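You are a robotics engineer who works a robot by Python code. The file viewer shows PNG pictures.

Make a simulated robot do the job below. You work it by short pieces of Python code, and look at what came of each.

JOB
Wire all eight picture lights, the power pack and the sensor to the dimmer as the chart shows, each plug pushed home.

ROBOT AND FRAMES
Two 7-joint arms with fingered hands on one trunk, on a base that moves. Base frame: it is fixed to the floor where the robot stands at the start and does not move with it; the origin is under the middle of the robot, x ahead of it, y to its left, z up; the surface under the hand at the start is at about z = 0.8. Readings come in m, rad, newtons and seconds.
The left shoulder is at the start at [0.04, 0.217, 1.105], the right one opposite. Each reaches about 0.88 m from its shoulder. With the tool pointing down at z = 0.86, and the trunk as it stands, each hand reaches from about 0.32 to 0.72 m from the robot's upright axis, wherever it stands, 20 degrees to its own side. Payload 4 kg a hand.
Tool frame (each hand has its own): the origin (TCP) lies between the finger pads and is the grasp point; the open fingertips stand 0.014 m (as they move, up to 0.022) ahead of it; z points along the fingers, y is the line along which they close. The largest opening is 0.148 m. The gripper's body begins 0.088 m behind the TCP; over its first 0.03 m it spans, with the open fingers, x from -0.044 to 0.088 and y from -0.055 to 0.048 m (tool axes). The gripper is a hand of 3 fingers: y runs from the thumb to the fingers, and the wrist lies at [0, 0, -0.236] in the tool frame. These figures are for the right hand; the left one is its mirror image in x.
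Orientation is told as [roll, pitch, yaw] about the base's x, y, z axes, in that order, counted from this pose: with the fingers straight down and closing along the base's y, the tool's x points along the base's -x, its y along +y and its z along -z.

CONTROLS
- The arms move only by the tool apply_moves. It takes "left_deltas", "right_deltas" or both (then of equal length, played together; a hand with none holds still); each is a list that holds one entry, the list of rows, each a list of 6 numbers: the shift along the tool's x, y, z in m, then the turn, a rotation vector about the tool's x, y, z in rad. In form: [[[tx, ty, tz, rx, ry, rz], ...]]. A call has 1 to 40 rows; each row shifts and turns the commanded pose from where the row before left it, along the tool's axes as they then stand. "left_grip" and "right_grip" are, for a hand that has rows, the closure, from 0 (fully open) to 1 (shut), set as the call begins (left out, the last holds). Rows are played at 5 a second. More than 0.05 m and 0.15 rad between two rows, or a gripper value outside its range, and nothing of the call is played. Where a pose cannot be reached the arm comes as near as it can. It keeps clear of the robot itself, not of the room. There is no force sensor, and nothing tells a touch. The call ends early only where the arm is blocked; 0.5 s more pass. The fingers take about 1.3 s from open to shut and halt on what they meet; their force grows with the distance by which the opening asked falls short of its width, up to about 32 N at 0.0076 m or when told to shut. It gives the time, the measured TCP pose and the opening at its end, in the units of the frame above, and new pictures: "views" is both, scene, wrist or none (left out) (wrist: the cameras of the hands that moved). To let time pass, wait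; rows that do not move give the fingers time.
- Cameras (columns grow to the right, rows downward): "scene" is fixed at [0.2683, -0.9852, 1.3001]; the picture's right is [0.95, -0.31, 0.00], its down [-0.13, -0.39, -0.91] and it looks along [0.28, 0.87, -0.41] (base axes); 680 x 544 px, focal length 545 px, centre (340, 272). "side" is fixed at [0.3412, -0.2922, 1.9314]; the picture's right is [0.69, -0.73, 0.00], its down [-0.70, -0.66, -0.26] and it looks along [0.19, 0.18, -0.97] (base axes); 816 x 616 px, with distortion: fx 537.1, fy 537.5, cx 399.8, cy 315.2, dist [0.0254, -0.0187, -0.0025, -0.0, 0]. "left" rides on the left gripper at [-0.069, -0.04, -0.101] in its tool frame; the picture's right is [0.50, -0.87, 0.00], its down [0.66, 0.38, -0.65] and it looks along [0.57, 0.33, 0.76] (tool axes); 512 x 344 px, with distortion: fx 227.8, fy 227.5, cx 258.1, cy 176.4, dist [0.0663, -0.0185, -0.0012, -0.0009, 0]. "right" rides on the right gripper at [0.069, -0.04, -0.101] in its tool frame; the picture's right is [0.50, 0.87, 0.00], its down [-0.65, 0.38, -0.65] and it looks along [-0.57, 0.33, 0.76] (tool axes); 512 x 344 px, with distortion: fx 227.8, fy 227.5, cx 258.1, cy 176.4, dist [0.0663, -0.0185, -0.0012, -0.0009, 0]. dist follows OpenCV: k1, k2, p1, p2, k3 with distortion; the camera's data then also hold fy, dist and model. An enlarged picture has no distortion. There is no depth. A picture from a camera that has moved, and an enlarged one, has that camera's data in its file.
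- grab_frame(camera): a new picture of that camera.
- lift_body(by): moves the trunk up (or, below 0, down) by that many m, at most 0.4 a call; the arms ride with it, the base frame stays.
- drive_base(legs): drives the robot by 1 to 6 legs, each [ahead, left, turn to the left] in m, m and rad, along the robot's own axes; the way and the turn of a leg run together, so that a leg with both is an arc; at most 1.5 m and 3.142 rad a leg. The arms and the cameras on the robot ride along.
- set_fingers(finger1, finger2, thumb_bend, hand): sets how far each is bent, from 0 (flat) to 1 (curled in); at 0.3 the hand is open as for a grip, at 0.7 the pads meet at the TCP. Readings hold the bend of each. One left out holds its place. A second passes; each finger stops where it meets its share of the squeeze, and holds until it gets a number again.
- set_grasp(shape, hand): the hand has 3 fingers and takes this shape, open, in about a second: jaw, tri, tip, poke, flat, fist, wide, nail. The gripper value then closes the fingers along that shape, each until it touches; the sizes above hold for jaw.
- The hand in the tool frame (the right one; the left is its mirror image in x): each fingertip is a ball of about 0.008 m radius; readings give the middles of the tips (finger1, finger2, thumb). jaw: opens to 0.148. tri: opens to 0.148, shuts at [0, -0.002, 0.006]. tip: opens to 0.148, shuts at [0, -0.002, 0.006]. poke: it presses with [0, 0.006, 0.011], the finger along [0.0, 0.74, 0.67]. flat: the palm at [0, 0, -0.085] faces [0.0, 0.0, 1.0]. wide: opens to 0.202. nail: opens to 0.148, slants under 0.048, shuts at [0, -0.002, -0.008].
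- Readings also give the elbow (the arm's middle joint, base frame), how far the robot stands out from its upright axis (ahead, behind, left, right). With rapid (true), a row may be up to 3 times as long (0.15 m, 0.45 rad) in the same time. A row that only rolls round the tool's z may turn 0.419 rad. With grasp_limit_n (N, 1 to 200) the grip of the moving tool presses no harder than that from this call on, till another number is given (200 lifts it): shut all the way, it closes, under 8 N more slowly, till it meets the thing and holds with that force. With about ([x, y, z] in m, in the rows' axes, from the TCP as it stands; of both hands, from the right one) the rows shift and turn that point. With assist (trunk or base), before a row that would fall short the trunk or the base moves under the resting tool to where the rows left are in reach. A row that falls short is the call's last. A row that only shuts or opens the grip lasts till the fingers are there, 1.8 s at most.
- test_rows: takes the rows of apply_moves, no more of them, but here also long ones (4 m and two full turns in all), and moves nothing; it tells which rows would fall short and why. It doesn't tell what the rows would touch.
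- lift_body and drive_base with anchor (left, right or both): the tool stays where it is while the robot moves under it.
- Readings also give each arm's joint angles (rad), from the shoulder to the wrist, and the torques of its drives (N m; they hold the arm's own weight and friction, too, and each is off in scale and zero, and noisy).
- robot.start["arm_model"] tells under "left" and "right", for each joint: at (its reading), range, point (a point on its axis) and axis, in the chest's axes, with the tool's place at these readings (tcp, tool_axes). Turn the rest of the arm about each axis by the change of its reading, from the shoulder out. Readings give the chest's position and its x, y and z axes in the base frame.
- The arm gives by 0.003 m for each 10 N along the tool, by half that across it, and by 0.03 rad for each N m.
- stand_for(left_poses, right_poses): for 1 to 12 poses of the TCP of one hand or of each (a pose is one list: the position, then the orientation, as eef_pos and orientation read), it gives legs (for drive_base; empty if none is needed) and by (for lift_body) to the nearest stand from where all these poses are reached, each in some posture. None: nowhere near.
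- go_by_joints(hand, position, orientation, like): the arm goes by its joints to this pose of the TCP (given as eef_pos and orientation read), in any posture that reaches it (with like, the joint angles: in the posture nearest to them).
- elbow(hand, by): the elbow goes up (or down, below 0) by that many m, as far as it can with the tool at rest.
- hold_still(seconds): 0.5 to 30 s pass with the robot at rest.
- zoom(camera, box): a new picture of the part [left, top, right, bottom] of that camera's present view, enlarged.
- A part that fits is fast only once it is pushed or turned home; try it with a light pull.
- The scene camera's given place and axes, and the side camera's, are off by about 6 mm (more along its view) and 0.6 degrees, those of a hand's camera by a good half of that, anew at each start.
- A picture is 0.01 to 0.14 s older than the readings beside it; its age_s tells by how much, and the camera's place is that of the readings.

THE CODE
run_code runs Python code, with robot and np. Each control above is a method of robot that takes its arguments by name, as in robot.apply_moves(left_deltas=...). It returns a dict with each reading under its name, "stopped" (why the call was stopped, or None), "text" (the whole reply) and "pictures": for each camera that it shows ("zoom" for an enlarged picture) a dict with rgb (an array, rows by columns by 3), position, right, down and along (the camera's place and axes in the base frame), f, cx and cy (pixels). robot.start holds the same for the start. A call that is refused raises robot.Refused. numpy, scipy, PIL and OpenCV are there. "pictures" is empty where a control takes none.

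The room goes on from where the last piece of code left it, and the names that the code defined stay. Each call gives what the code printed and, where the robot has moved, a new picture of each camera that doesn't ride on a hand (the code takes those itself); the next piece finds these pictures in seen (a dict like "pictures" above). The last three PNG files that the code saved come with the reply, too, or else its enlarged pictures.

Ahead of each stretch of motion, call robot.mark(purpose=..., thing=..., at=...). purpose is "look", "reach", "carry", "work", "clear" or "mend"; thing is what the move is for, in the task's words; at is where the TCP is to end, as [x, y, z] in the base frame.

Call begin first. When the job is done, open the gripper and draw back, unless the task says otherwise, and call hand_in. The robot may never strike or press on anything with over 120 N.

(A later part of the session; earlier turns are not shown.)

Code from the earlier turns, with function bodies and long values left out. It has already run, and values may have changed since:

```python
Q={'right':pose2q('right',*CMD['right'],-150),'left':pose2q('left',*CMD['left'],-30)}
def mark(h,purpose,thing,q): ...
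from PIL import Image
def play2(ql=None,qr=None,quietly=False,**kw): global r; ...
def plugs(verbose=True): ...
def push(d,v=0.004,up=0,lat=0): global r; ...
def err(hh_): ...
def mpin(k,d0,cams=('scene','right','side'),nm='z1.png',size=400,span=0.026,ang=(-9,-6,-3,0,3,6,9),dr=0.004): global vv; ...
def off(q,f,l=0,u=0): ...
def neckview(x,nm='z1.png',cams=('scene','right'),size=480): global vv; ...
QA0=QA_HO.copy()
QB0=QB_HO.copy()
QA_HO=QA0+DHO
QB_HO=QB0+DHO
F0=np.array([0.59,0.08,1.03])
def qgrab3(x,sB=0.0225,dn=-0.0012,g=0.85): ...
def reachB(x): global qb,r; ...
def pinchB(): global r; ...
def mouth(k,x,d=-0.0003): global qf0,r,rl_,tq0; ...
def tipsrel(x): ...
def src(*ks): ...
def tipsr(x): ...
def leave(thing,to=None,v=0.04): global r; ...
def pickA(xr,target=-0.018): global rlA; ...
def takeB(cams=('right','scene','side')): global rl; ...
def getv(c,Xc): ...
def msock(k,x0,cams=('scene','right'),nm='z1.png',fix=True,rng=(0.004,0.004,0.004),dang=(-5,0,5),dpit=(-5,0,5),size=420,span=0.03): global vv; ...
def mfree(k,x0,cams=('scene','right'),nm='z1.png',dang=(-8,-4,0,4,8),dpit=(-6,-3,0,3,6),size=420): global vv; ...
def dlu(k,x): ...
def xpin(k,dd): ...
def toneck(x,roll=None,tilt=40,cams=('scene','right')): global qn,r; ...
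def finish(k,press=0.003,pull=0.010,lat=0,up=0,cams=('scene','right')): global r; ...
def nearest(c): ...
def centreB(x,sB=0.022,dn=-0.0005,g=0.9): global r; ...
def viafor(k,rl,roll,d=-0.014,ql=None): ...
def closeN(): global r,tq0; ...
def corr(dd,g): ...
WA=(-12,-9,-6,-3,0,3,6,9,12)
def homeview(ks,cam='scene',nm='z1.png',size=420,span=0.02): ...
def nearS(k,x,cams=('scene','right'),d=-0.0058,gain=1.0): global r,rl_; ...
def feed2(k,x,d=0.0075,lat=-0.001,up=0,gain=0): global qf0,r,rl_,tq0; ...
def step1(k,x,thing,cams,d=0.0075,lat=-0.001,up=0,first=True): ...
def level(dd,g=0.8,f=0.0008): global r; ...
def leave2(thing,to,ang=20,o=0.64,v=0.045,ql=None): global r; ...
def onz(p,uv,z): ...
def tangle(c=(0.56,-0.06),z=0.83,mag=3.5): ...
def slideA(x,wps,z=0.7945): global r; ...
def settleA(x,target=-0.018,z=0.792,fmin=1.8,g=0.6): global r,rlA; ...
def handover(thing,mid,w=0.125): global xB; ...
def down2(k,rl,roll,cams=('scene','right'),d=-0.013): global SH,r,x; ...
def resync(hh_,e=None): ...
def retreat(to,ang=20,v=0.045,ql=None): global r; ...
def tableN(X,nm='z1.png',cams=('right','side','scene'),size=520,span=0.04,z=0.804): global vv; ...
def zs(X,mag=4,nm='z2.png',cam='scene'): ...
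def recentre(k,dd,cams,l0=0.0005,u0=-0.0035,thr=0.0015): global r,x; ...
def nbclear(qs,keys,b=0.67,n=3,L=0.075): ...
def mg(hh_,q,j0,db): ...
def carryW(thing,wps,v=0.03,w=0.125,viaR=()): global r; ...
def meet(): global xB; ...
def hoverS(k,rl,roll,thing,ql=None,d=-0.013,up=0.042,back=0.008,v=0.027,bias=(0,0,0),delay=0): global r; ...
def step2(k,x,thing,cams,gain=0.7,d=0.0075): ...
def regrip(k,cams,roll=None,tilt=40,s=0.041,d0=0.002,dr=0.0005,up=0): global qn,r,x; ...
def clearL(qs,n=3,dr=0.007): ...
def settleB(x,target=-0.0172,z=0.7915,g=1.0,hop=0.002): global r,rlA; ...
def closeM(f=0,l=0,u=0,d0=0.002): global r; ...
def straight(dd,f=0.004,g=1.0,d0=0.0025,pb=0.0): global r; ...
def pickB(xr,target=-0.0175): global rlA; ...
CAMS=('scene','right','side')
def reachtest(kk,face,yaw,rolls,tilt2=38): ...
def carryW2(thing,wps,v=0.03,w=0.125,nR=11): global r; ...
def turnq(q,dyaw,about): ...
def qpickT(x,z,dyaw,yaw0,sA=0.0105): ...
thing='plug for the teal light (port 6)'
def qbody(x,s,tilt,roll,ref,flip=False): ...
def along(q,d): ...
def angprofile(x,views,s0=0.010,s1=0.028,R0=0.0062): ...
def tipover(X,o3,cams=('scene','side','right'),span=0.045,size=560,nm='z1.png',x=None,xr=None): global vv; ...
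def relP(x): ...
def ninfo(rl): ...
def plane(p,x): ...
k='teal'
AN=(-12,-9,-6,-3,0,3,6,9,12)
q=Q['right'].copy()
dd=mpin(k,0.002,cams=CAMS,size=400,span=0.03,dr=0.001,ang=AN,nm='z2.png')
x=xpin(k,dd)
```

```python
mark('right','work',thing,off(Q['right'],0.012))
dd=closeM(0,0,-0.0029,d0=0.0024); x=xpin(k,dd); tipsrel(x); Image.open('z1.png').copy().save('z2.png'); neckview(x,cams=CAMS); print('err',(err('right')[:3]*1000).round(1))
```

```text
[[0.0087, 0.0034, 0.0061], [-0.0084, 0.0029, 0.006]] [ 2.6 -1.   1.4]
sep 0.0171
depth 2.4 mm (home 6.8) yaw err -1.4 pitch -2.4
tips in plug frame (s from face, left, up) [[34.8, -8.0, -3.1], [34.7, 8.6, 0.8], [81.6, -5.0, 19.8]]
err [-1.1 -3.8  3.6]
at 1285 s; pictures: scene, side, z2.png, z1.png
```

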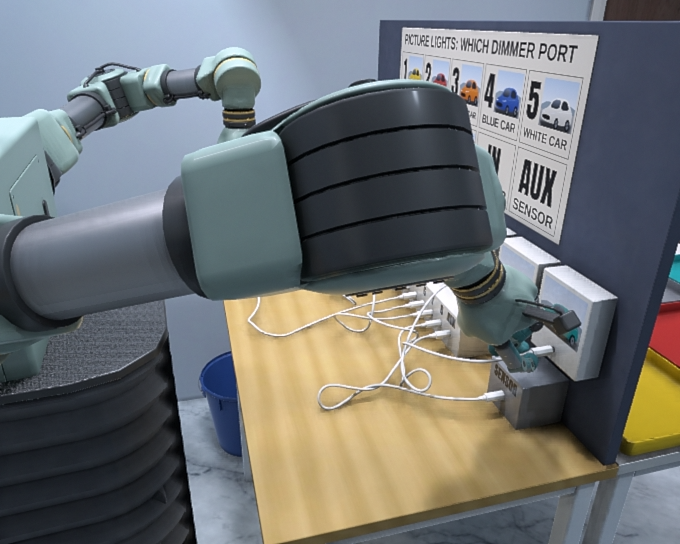

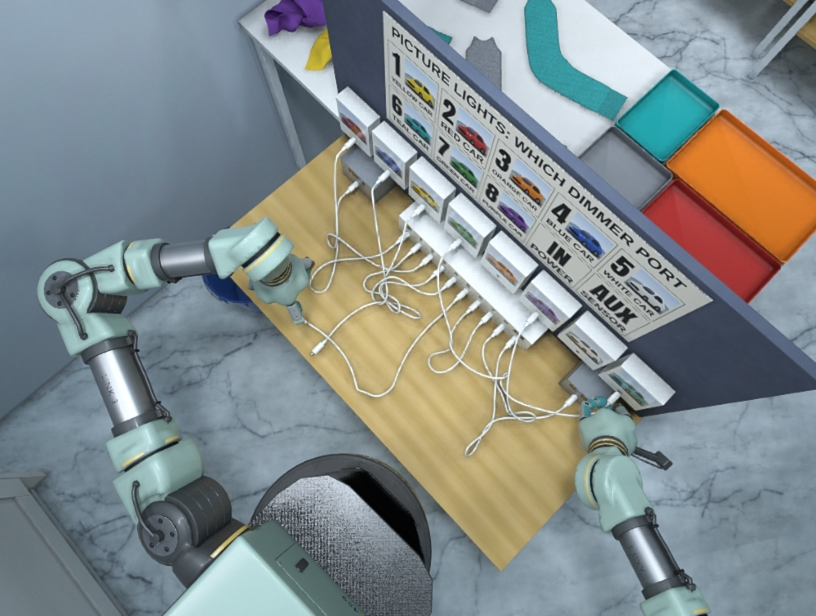

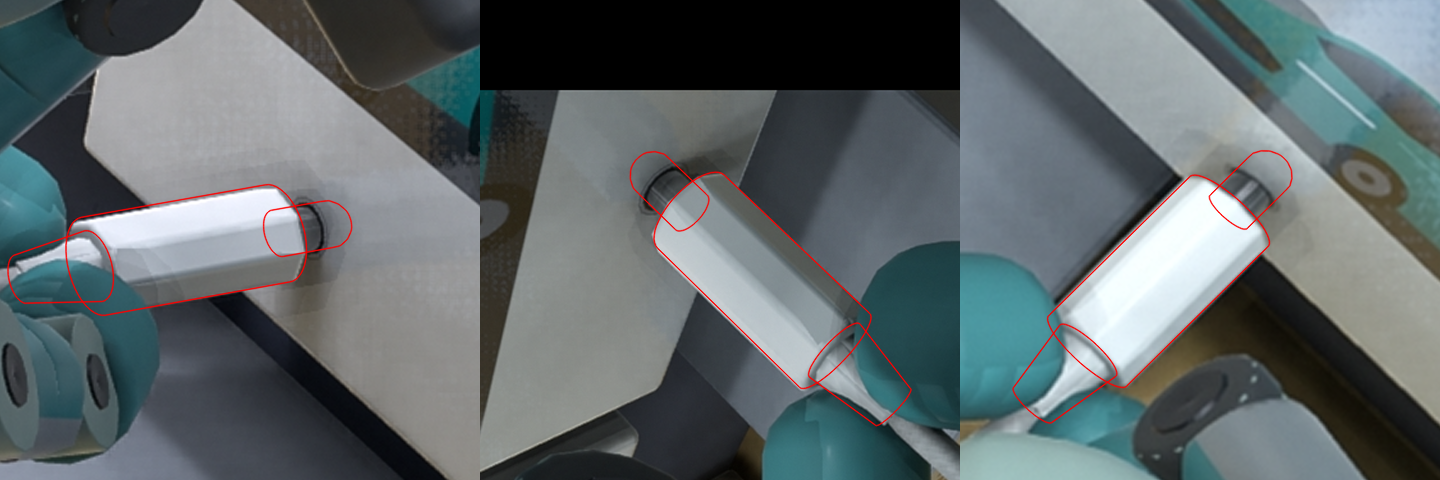

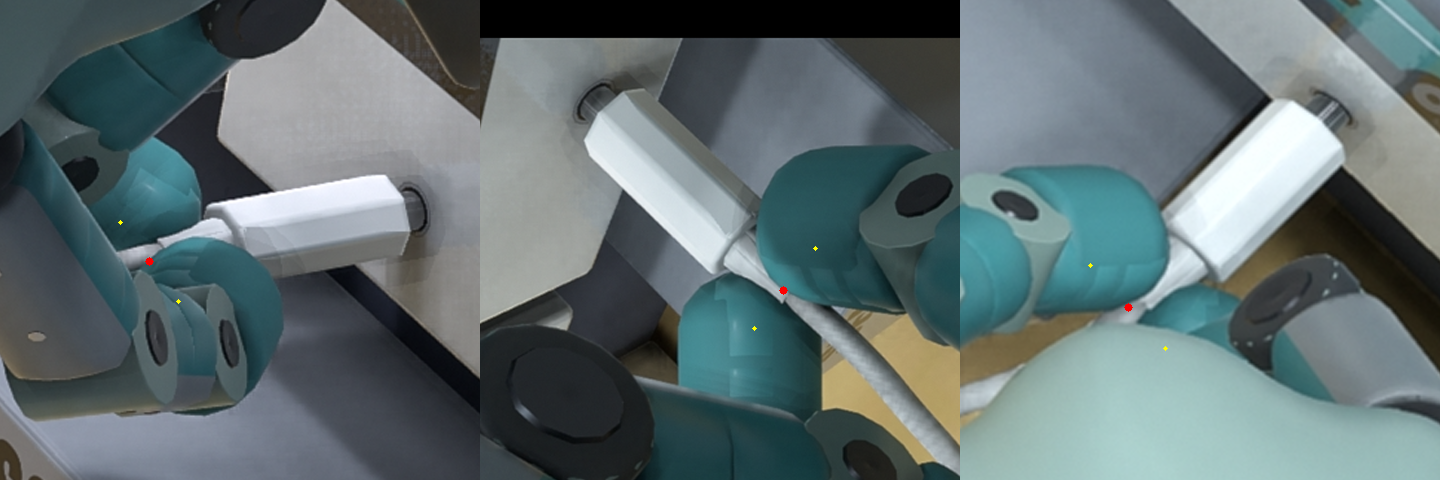

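```python
push(0.0075,v=0.003,up=0.0003,lat=-0.0005); dd=mpin(k,0.004,cams=CAMS,dr=0.002,ang=WA,size=480,span=0.03); tipsrel(xpin(k,dd))
```

```text
right t 1286.7 rows 5 err [-4.8 -3.3  4.5] [-6. 11.  1.] q [ 1.99  0.59 -2.2   1.77 -2.23  0.9   1.33] [0.71, 0.71, 1.0]
[[0.0092, -0.001, 0.0047], [-0.0088, -0.0012, 0.0052]] F [ 9.2 -1.4  1.6]
depth 4.9 mm (home 6.8) yaw err 0.3 pitch 1.7
tips in plug frame (s from face, left, up) [[29.1, -8.7, -1.1], [28.6, 8.9, 2.4], [79.8, -3.1, 14.7]]
at 1287 s; pictures: scene, side, z1.png
```

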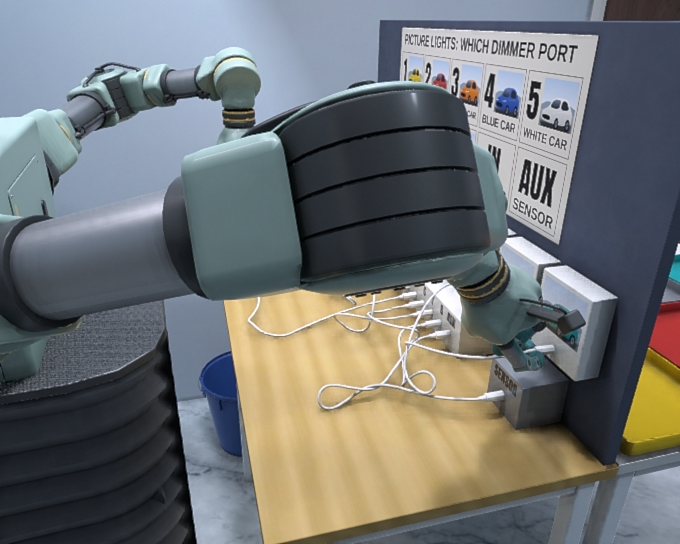

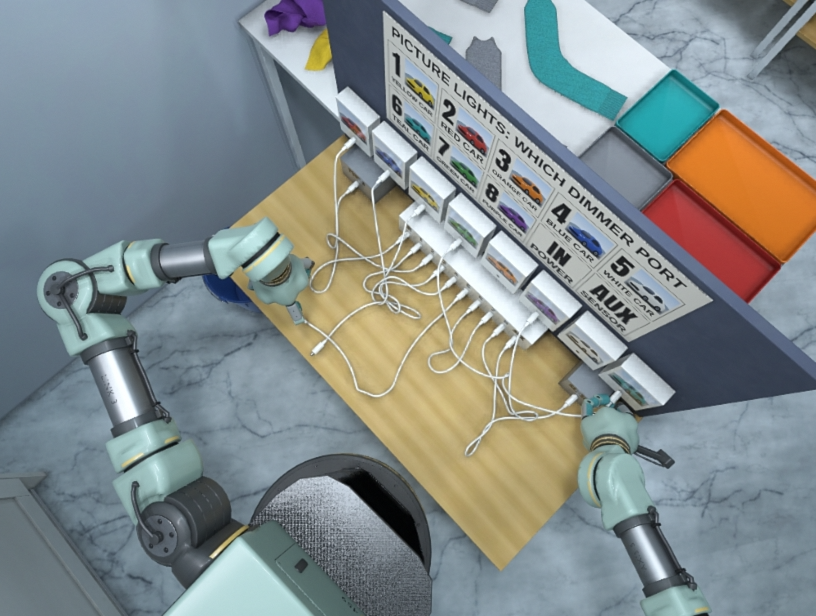

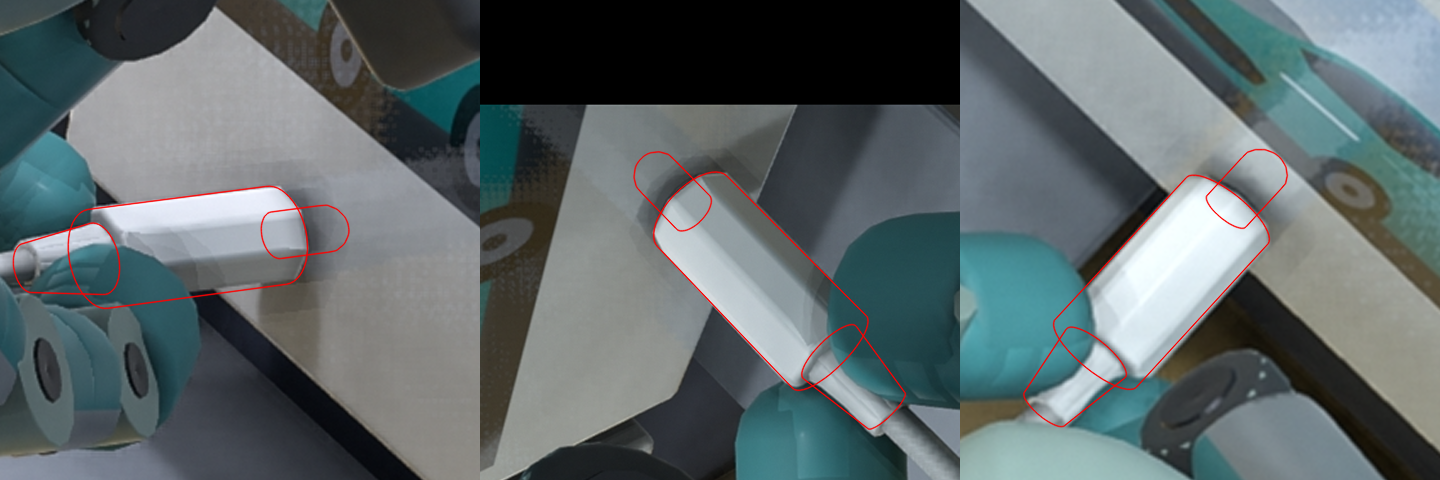

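```python
push(0.0045,v=0.002,up=-0.0003); dd=mpin(k,0.006,cams=CAMS,dr=0.0015,ang=(-6,-3,0,3,6),size=480,span=0.03); tipsrel(xpin(k,dd))
```

```text
right t 1288.1 rows 4 err [ 0.1 -3.5  5.9] [-4.  9.  1.] q [ 1.98  0.58 -2.2   1.74 -2.22  0.89  1.31] [0.66, 0.66, 1.0]
[[0.0086, 0.0111, 0.008], [-0.008, 0.0104, 0.008]] F [ 3.5 -0.5 -0.7]
depth 5.7 mm (home 6.8) yaw err 0.5 pitch -5.6
tips in plug frame (s from face, left, up) [[31.3, -5.8, -6.4], [30.2, 10.3, -2.6], [71.6, -2.6, 25.7]]
at 1288 s; pictures: scene, side, z1.png
```

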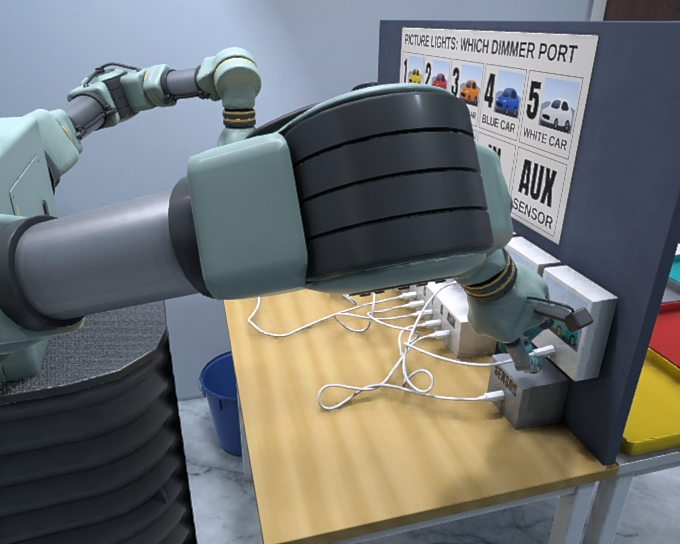

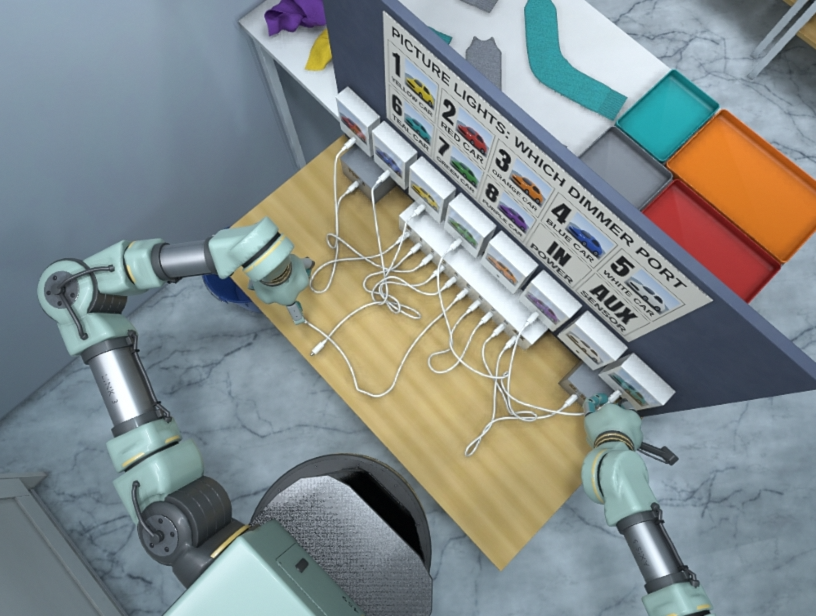

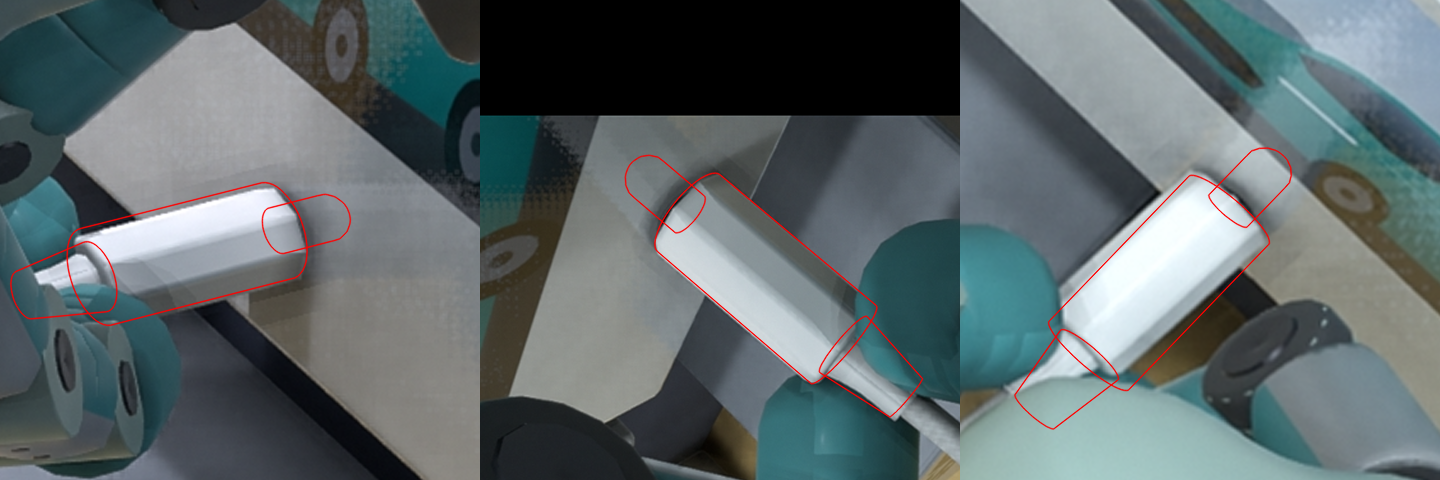

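```python
q=Q['right'].copy(); mark('right','mend',thing,off(q,-0.006,0,0))
r=robot.set_fingers(finger1=0.645,finger2=0.645,hand='right'); print(r['right_fingertips'],r['right_bend'])
r=play2(None,[off(q,-0.006,0,-0.0005)]*2,quietly=True); print(r['right_fingertips'],r['right_bend'])
dd=mpin(k,0.0057,cams=CAMS,size=400,span=0.03,dr=0.001,ang=AN,nm='z2.png'); x=xpin(k,dd); tipsrel(x); neckview(x,cams=CAMS); print('err',(err('right')[:3]*1000).round(1))
```

```text
[[0.0156, 0.0098, 0.006], [-0.0156, 0.0102, 0.0062], [-0.0003, 0.0291, -0.0387]] [0.64, 0.64, 1.0]
[[0.0156, 0.0098, 0.006], [-0.0156, 0.0102, 0.0062], [0.0005, 0.0281, -0.0379]] [0.64, 0.64, 1.0]
depth 6.2 mm (home 6.8) yaw err -1.8 pitch -4.5
tips in plug frame (s from face, left, up) [[36.9, -15.8, -7.1], [37.5, 14.8, -0.9], [76.4, -7.2, 22.1]]
err [ 1.  -5.8  4.2]
at 1290 s; pictures: scene, side, z2.png, z1.png
```

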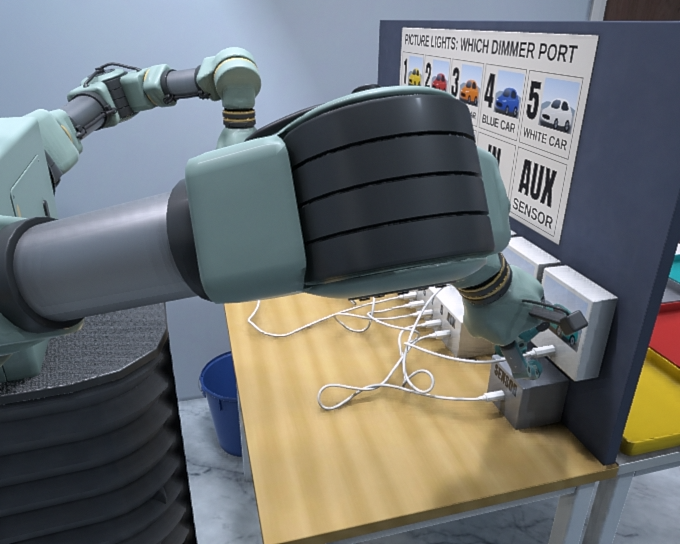

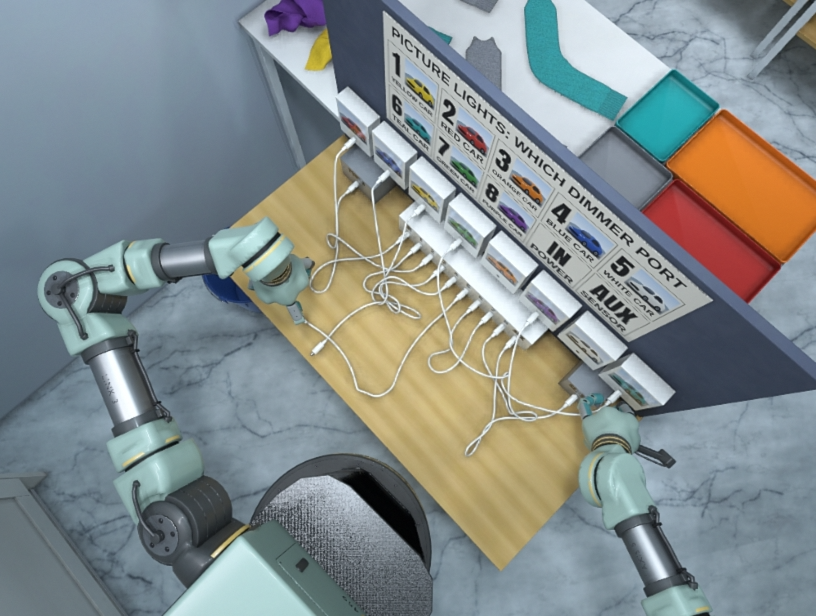

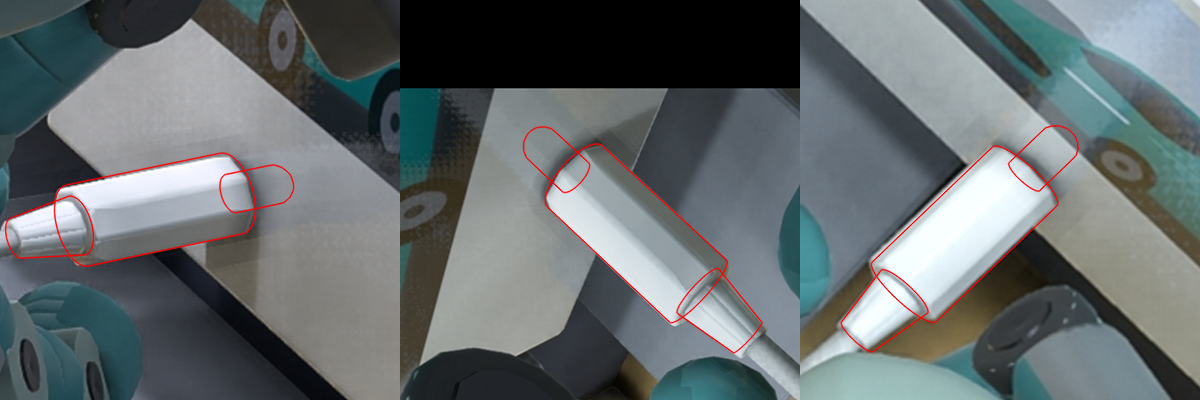

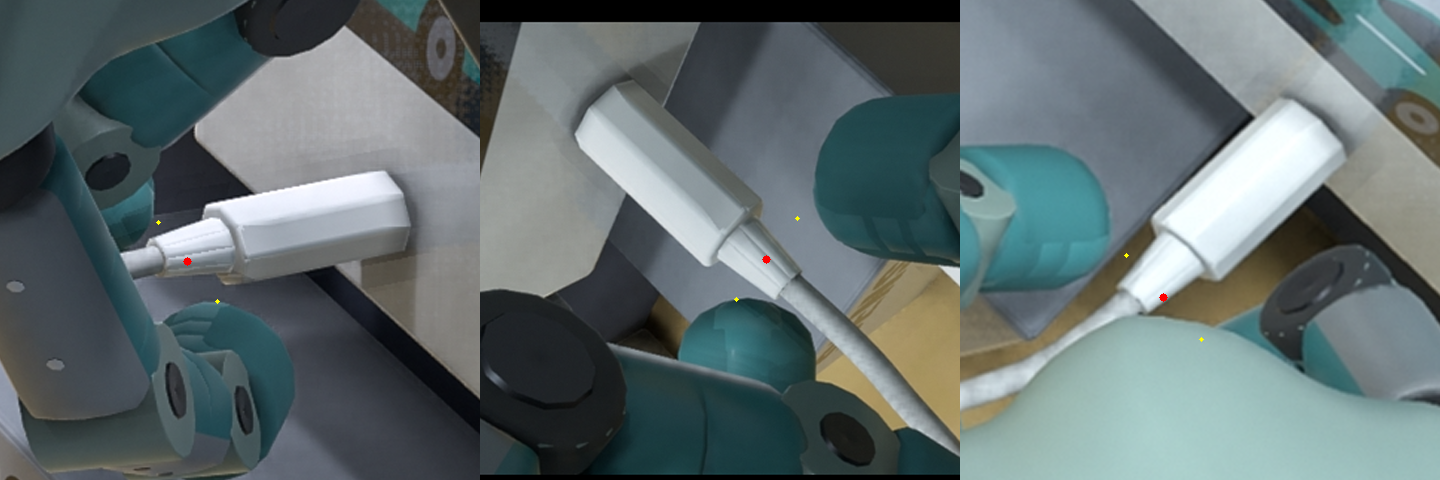

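```python
mark('right','work',thing,off(Q['right'],0.004,0,0.003))
r=play2(None,[off(Q['right'],-0.002,0.0008,0.0016)],quietly=True); closeN(); t=np.array(r['right_fingertips'][:2]); print('sep',round(t[0,0]-t[1,0],4))
dd=mpin(k,0.0062,cams=CAMS,dr=0.001,ang=(-6,-3,0,3,6),size=480,span=0.03); tipsrel(xpin(k,dd))
```

```text
[[0.009, 0.0025, 0.0065], [-0.0086, 0.0025, 0.0061]] [ 4.9 -0.3 -0.4]
sep 0.0176
depth 6.2 mm (home 6.8) yaw err -2.4 pitch -2.0
tips in plug frame (s from face, left, up) [[33.1, -9.2, -2.5], [33.9, 7.9, 1.5], [81.2, -6.6, 20.0]]
at 1292 s; pictures: scene, side, z1.png
```

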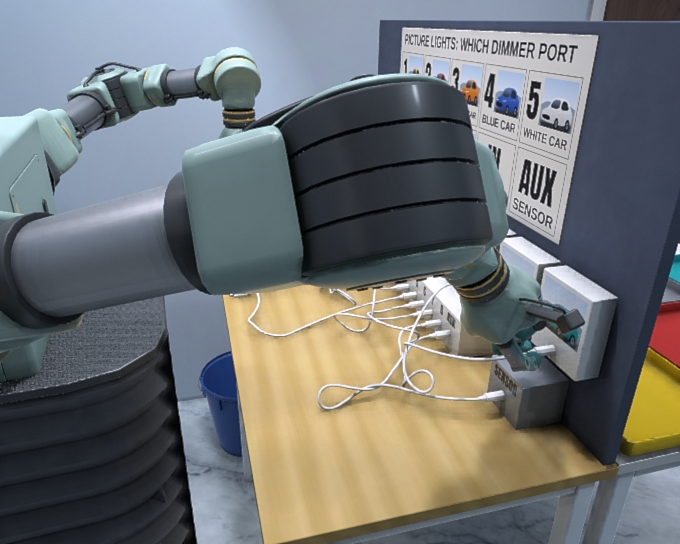

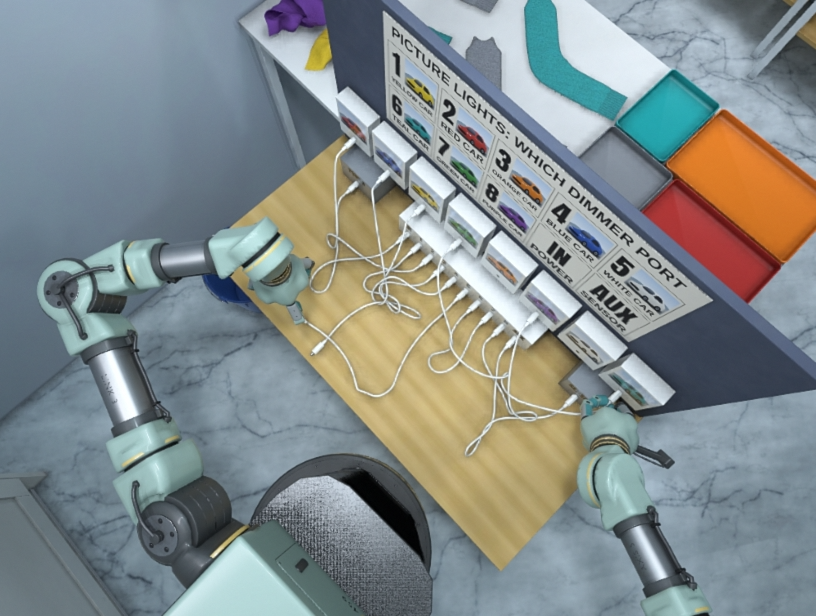

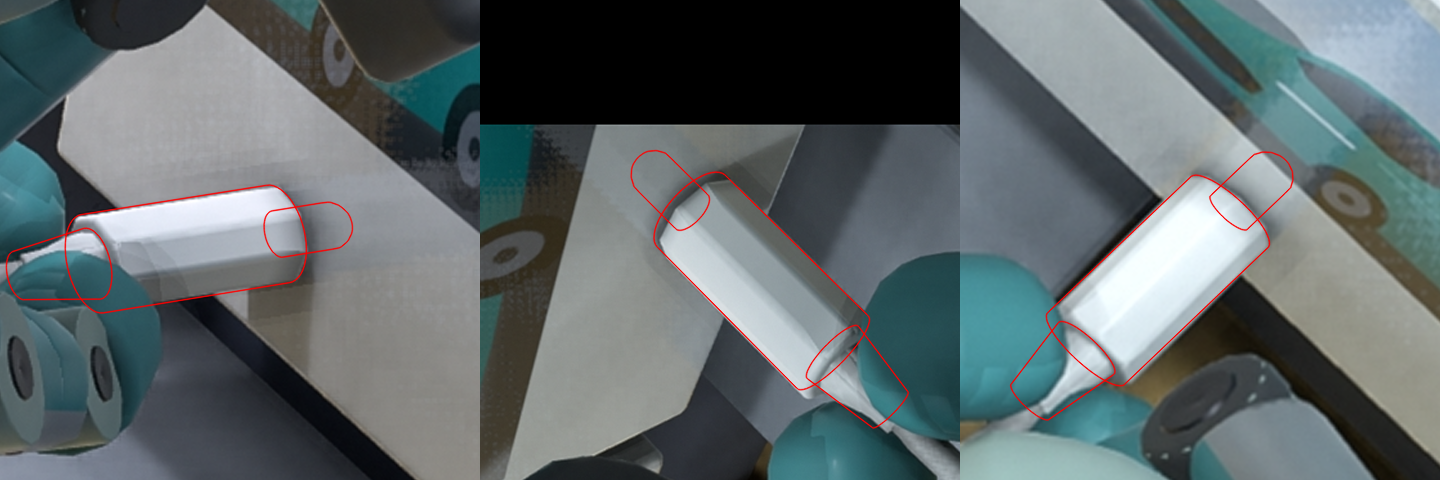

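```python
push(0.0055,v=0.002,up=0.0006,lat=-0.0009); dd=mpin(k,0.0065,cams=CAMS,dr=0.001,ang=(-6,-3,0,3,6),size=480,span=0.03,nm='z2.png'); tipsrel(xpin(k,dd)); homeview([k],cam='side',nm='z3.png'); homeview([k]); Image.fromarray(np.hstack([np.array(Image.open(n)) for n in ('z1.png','z3.png')])).save('z1.png')
```

```text
right t 1293.5 rows 5 err [-1.6 -3.6  4.7] [-4.  9.  3.] q [ 1.99  0.58 -2.21  1.75 -2.22  0.88  1.33] [0.67, 0.68, 1.0]
[[0.0097, 0.006, 0.0077], [-0.0093, 0.0051, 0.0079]] F [ 5.6 -1.3 -0.1]
depth 6.4 mm (home 6.8) yaw err -2.0 pitch -4.4
tips in plug frame (s from face, left, up) [[30.7, -9.1, -3.0], [30.2, 9.4, 1.3], [75.6, -6.0, 24.5]]
at 1293 s; pictures: scene, side, z2.png, z3.png, z1.png
```

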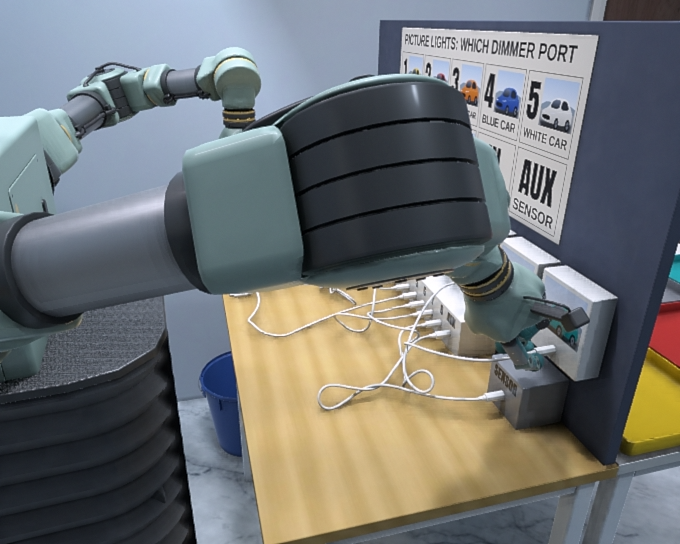

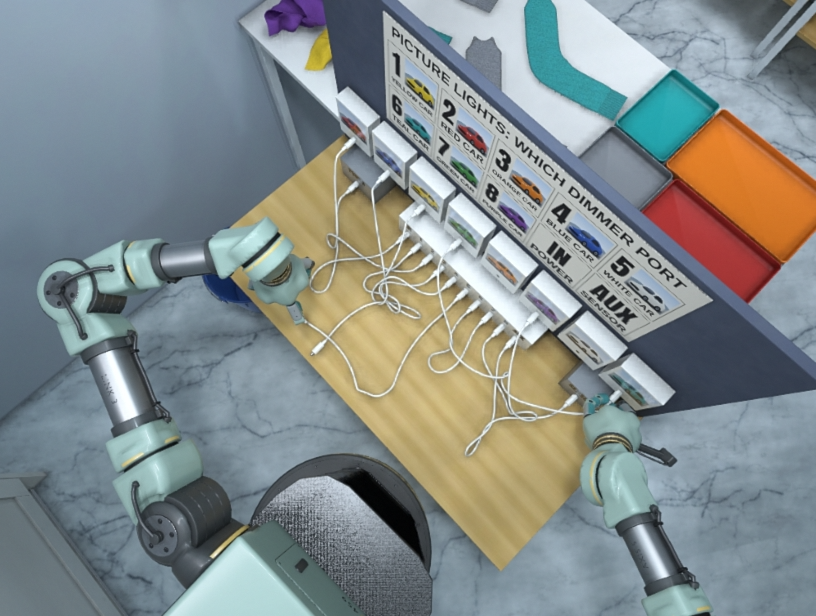

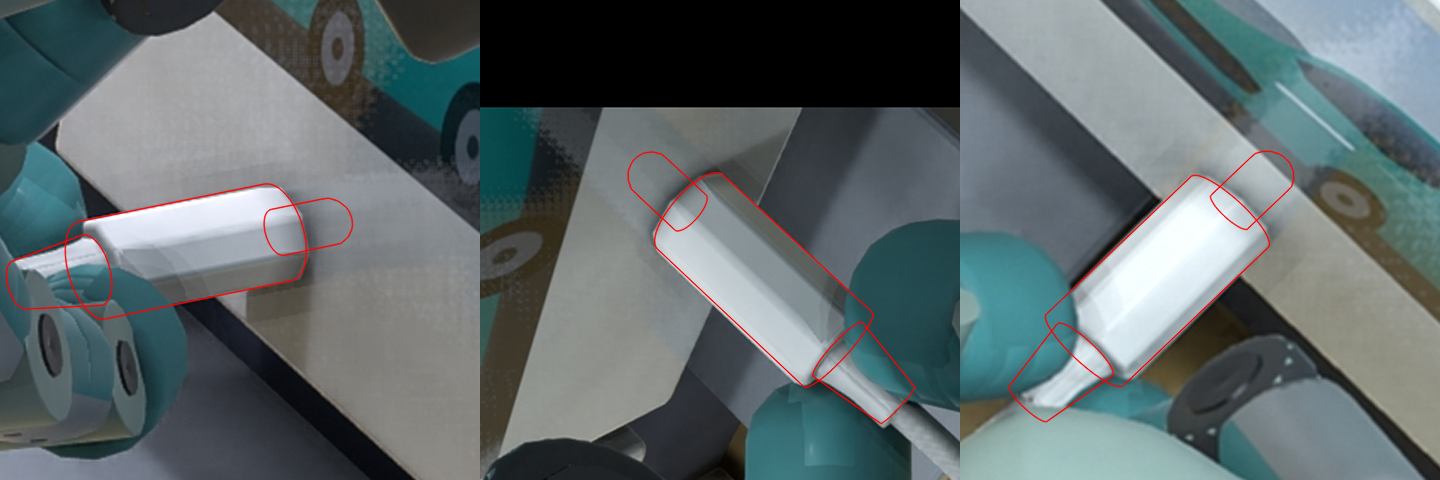

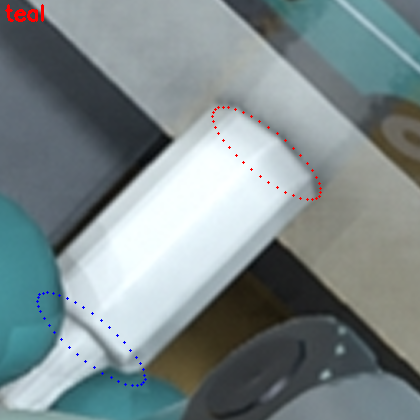

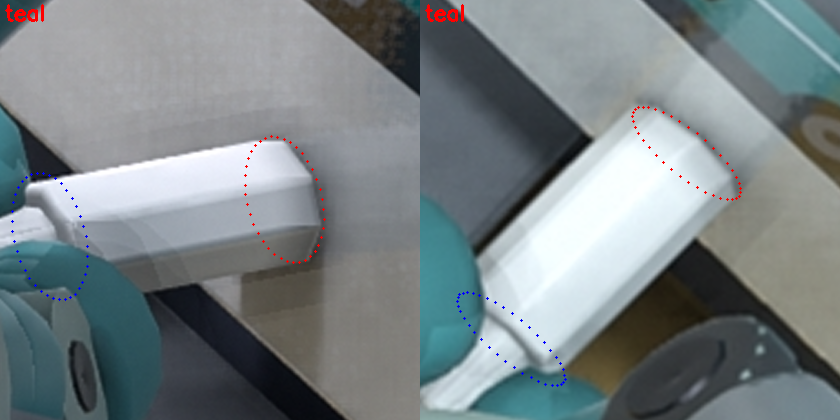

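```python
push(0.002,v=0.002,up=0.0028,lat=-0.0008); dd=mpin(k,0.0065,cams=CAMS,dr=0.001,ang=(-6,-3,0,3,6),size=480,span=0.03,nm='z2.png'); tipsrel(xpin(k,dd))
def hv2(k):
    homeview([k],cam='side',nm='z1.png'); a=np.array(Image.open('z1.png')); homeview([k]); Image.fromarray(np.hstack([np.array(Image.open('z1.png')),a])).save('z1.png')
hv2(k)
```

```text
right t 1294.6 rows 3 err [-2.  -3.5  3.1] [-7.  9.  1.] q [ 1.99  0.58 -2.21  1.74 -2.21  0.88  1.32] [0.69, 0.69, 1.0]
[[0.0093, 0.0046, 0.0056], [-0.0083, 0.0048, 0.0056]] F [ 6.4 -1.7  2.9]
depth 6.7 mm (home 6.8) yaw err -2.6 pitch -0.7
tips in plug frame (s from face, left, up) [[28.8, -10.1, -0.7], [29.7, 7.2, 2.9], [75.3, -7.3, 21.3]]
at 1295 s; pictures: scene, side, z2.png, z1.png
```

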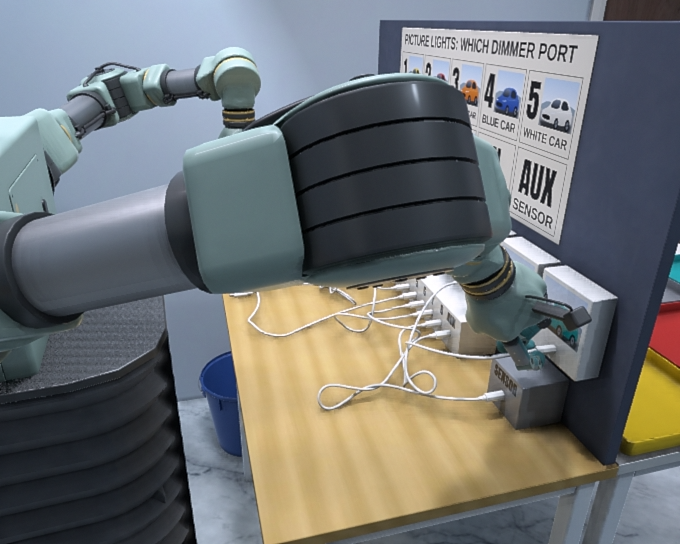

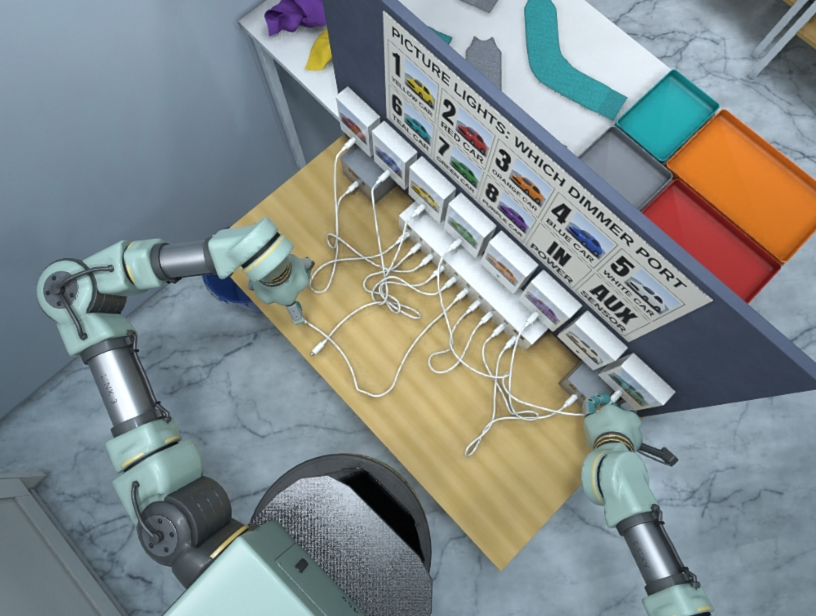

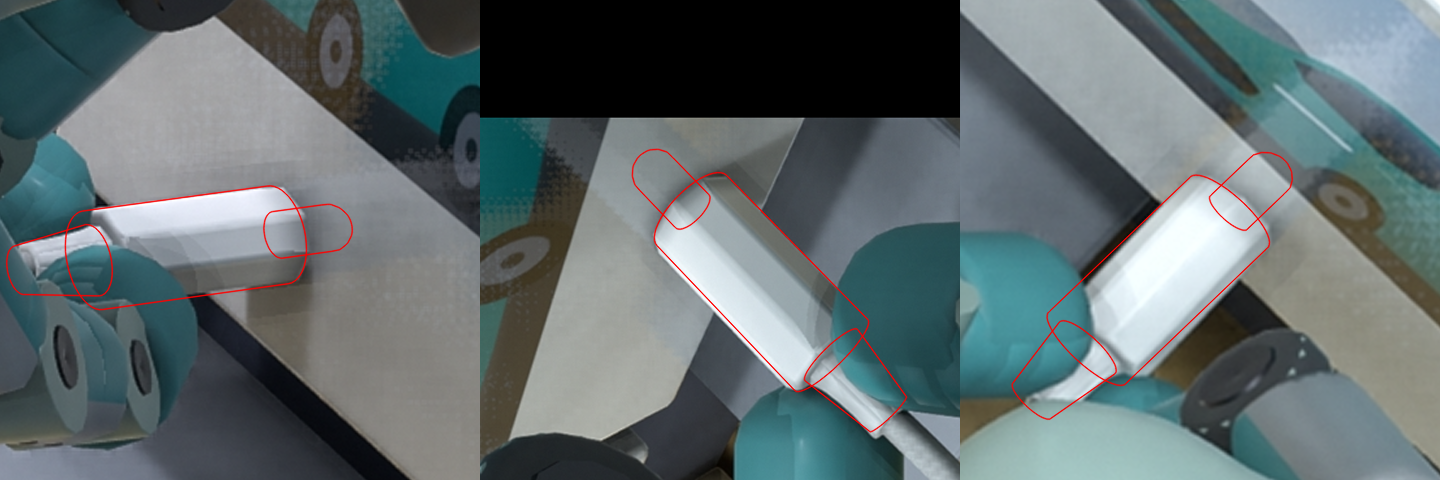

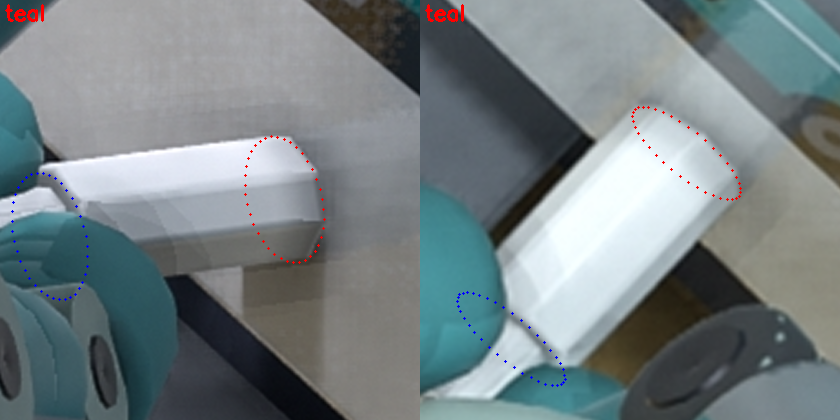

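```python
PL=plugs()
g=robot.zoom(camera='side',box=[270,190,560,410]); Image.fromarray(g['pictures']['zoom']['rgb']).resize((1450,1100),Image.BICUBIC).save('z1.png')
print(QA0,QB0,F0,QA_HO,QB_HO)
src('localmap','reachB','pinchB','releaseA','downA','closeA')
```

```text
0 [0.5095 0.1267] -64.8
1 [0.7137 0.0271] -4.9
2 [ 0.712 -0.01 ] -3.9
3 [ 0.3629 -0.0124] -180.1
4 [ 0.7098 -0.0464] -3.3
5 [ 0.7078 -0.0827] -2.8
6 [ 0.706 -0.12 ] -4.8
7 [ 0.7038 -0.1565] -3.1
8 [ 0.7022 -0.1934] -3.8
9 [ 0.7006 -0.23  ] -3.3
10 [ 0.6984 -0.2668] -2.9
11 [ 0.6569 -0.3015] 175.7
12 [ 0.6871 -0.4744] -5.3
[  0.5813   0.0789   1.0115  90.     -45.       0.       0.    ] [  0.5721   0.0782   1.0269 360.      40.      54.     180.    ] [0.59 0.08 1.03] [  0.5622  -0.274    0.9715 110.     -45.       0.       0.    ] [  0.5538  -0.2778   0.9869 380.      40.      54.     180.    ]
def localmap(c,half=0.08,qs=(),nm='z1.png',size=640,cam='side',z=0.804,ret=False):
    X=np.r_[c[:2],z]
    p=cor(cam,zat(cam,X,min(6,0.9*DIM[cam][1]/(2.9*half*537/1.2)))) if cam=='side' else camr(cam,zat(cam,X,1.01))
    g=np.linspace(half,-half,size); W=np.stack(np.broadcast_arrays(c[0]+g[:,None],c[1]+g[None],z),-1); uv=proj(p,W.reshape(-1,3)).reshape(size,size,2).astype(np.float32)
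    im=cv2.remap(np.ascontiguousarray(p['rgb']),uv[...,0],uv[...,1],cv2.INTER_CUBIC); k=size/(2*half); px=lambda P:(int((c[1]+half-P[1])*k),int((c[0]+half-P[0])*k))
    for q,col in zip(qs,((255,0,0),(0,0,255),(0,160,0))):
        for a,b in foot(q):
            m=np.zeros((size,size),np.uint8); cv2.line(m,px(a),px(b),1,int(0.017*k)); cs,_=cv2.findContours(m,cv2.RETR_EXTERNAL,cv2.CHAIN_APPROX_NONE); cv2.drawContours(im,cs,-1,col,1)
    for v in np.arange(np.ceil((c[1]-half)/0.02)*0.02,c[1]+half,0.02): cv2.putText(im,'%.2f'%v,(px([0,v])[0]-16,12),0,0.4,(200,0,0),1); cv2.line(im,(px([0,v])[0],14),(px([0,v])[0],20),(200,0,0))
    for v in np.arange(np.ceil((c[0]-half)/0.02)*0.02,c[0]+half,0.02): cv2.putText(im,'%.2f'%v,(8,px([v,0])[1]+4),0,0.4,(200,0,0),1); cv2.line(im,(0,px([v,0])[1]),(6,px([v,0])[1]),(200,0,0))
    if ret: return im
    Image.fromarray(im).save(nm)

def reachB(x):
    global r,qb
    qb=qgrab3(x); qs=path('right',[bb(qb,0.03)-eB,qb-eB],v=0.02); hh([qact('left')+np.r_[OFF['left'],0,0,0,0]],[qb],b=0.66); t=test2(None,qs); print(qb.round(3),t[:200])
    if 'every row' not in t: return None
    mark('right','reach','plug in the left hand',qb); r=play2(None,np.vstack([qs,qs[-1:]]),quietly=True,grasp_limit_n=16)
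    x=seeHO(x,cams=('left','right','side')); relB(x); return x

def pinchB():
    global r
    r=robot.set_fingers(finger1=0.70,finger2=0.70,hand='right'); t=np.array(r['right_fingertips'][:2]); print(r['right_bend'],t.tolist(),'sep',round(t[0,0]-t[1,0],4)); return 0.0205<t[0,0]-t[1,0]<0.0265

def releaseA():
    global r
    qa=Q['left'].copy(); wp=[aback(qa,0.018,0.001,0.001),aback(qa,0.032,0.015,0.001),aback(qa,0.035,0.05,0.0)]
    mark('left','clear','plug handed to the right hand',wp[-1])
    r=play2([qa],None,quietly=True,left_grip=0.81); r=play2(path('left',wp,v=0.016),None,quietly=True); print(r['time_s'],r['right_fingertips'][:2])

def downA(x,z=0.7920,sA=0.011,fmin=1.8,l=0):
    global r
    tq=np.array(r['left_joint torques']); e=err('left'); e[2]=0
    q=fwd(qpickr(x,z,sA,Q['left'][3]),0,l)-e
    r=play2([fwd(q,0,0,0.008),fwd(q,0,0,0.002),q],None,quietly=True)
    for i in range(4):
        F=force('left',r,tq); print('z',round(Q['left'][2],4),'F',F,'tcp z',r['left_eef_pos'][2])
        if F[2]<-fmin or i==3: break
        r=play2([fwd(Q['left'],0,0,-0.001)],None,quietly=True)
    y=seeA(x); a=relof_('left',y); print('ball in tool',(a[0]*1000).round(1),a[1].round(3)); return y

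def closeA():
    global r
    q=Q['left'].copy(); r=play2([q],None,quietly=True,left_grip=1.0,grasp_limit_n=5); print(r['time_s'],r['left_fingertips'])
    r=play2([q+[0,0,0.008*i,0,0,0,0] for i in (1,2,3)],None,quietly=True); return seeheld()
at 1295 s; pictures: z1.png
```

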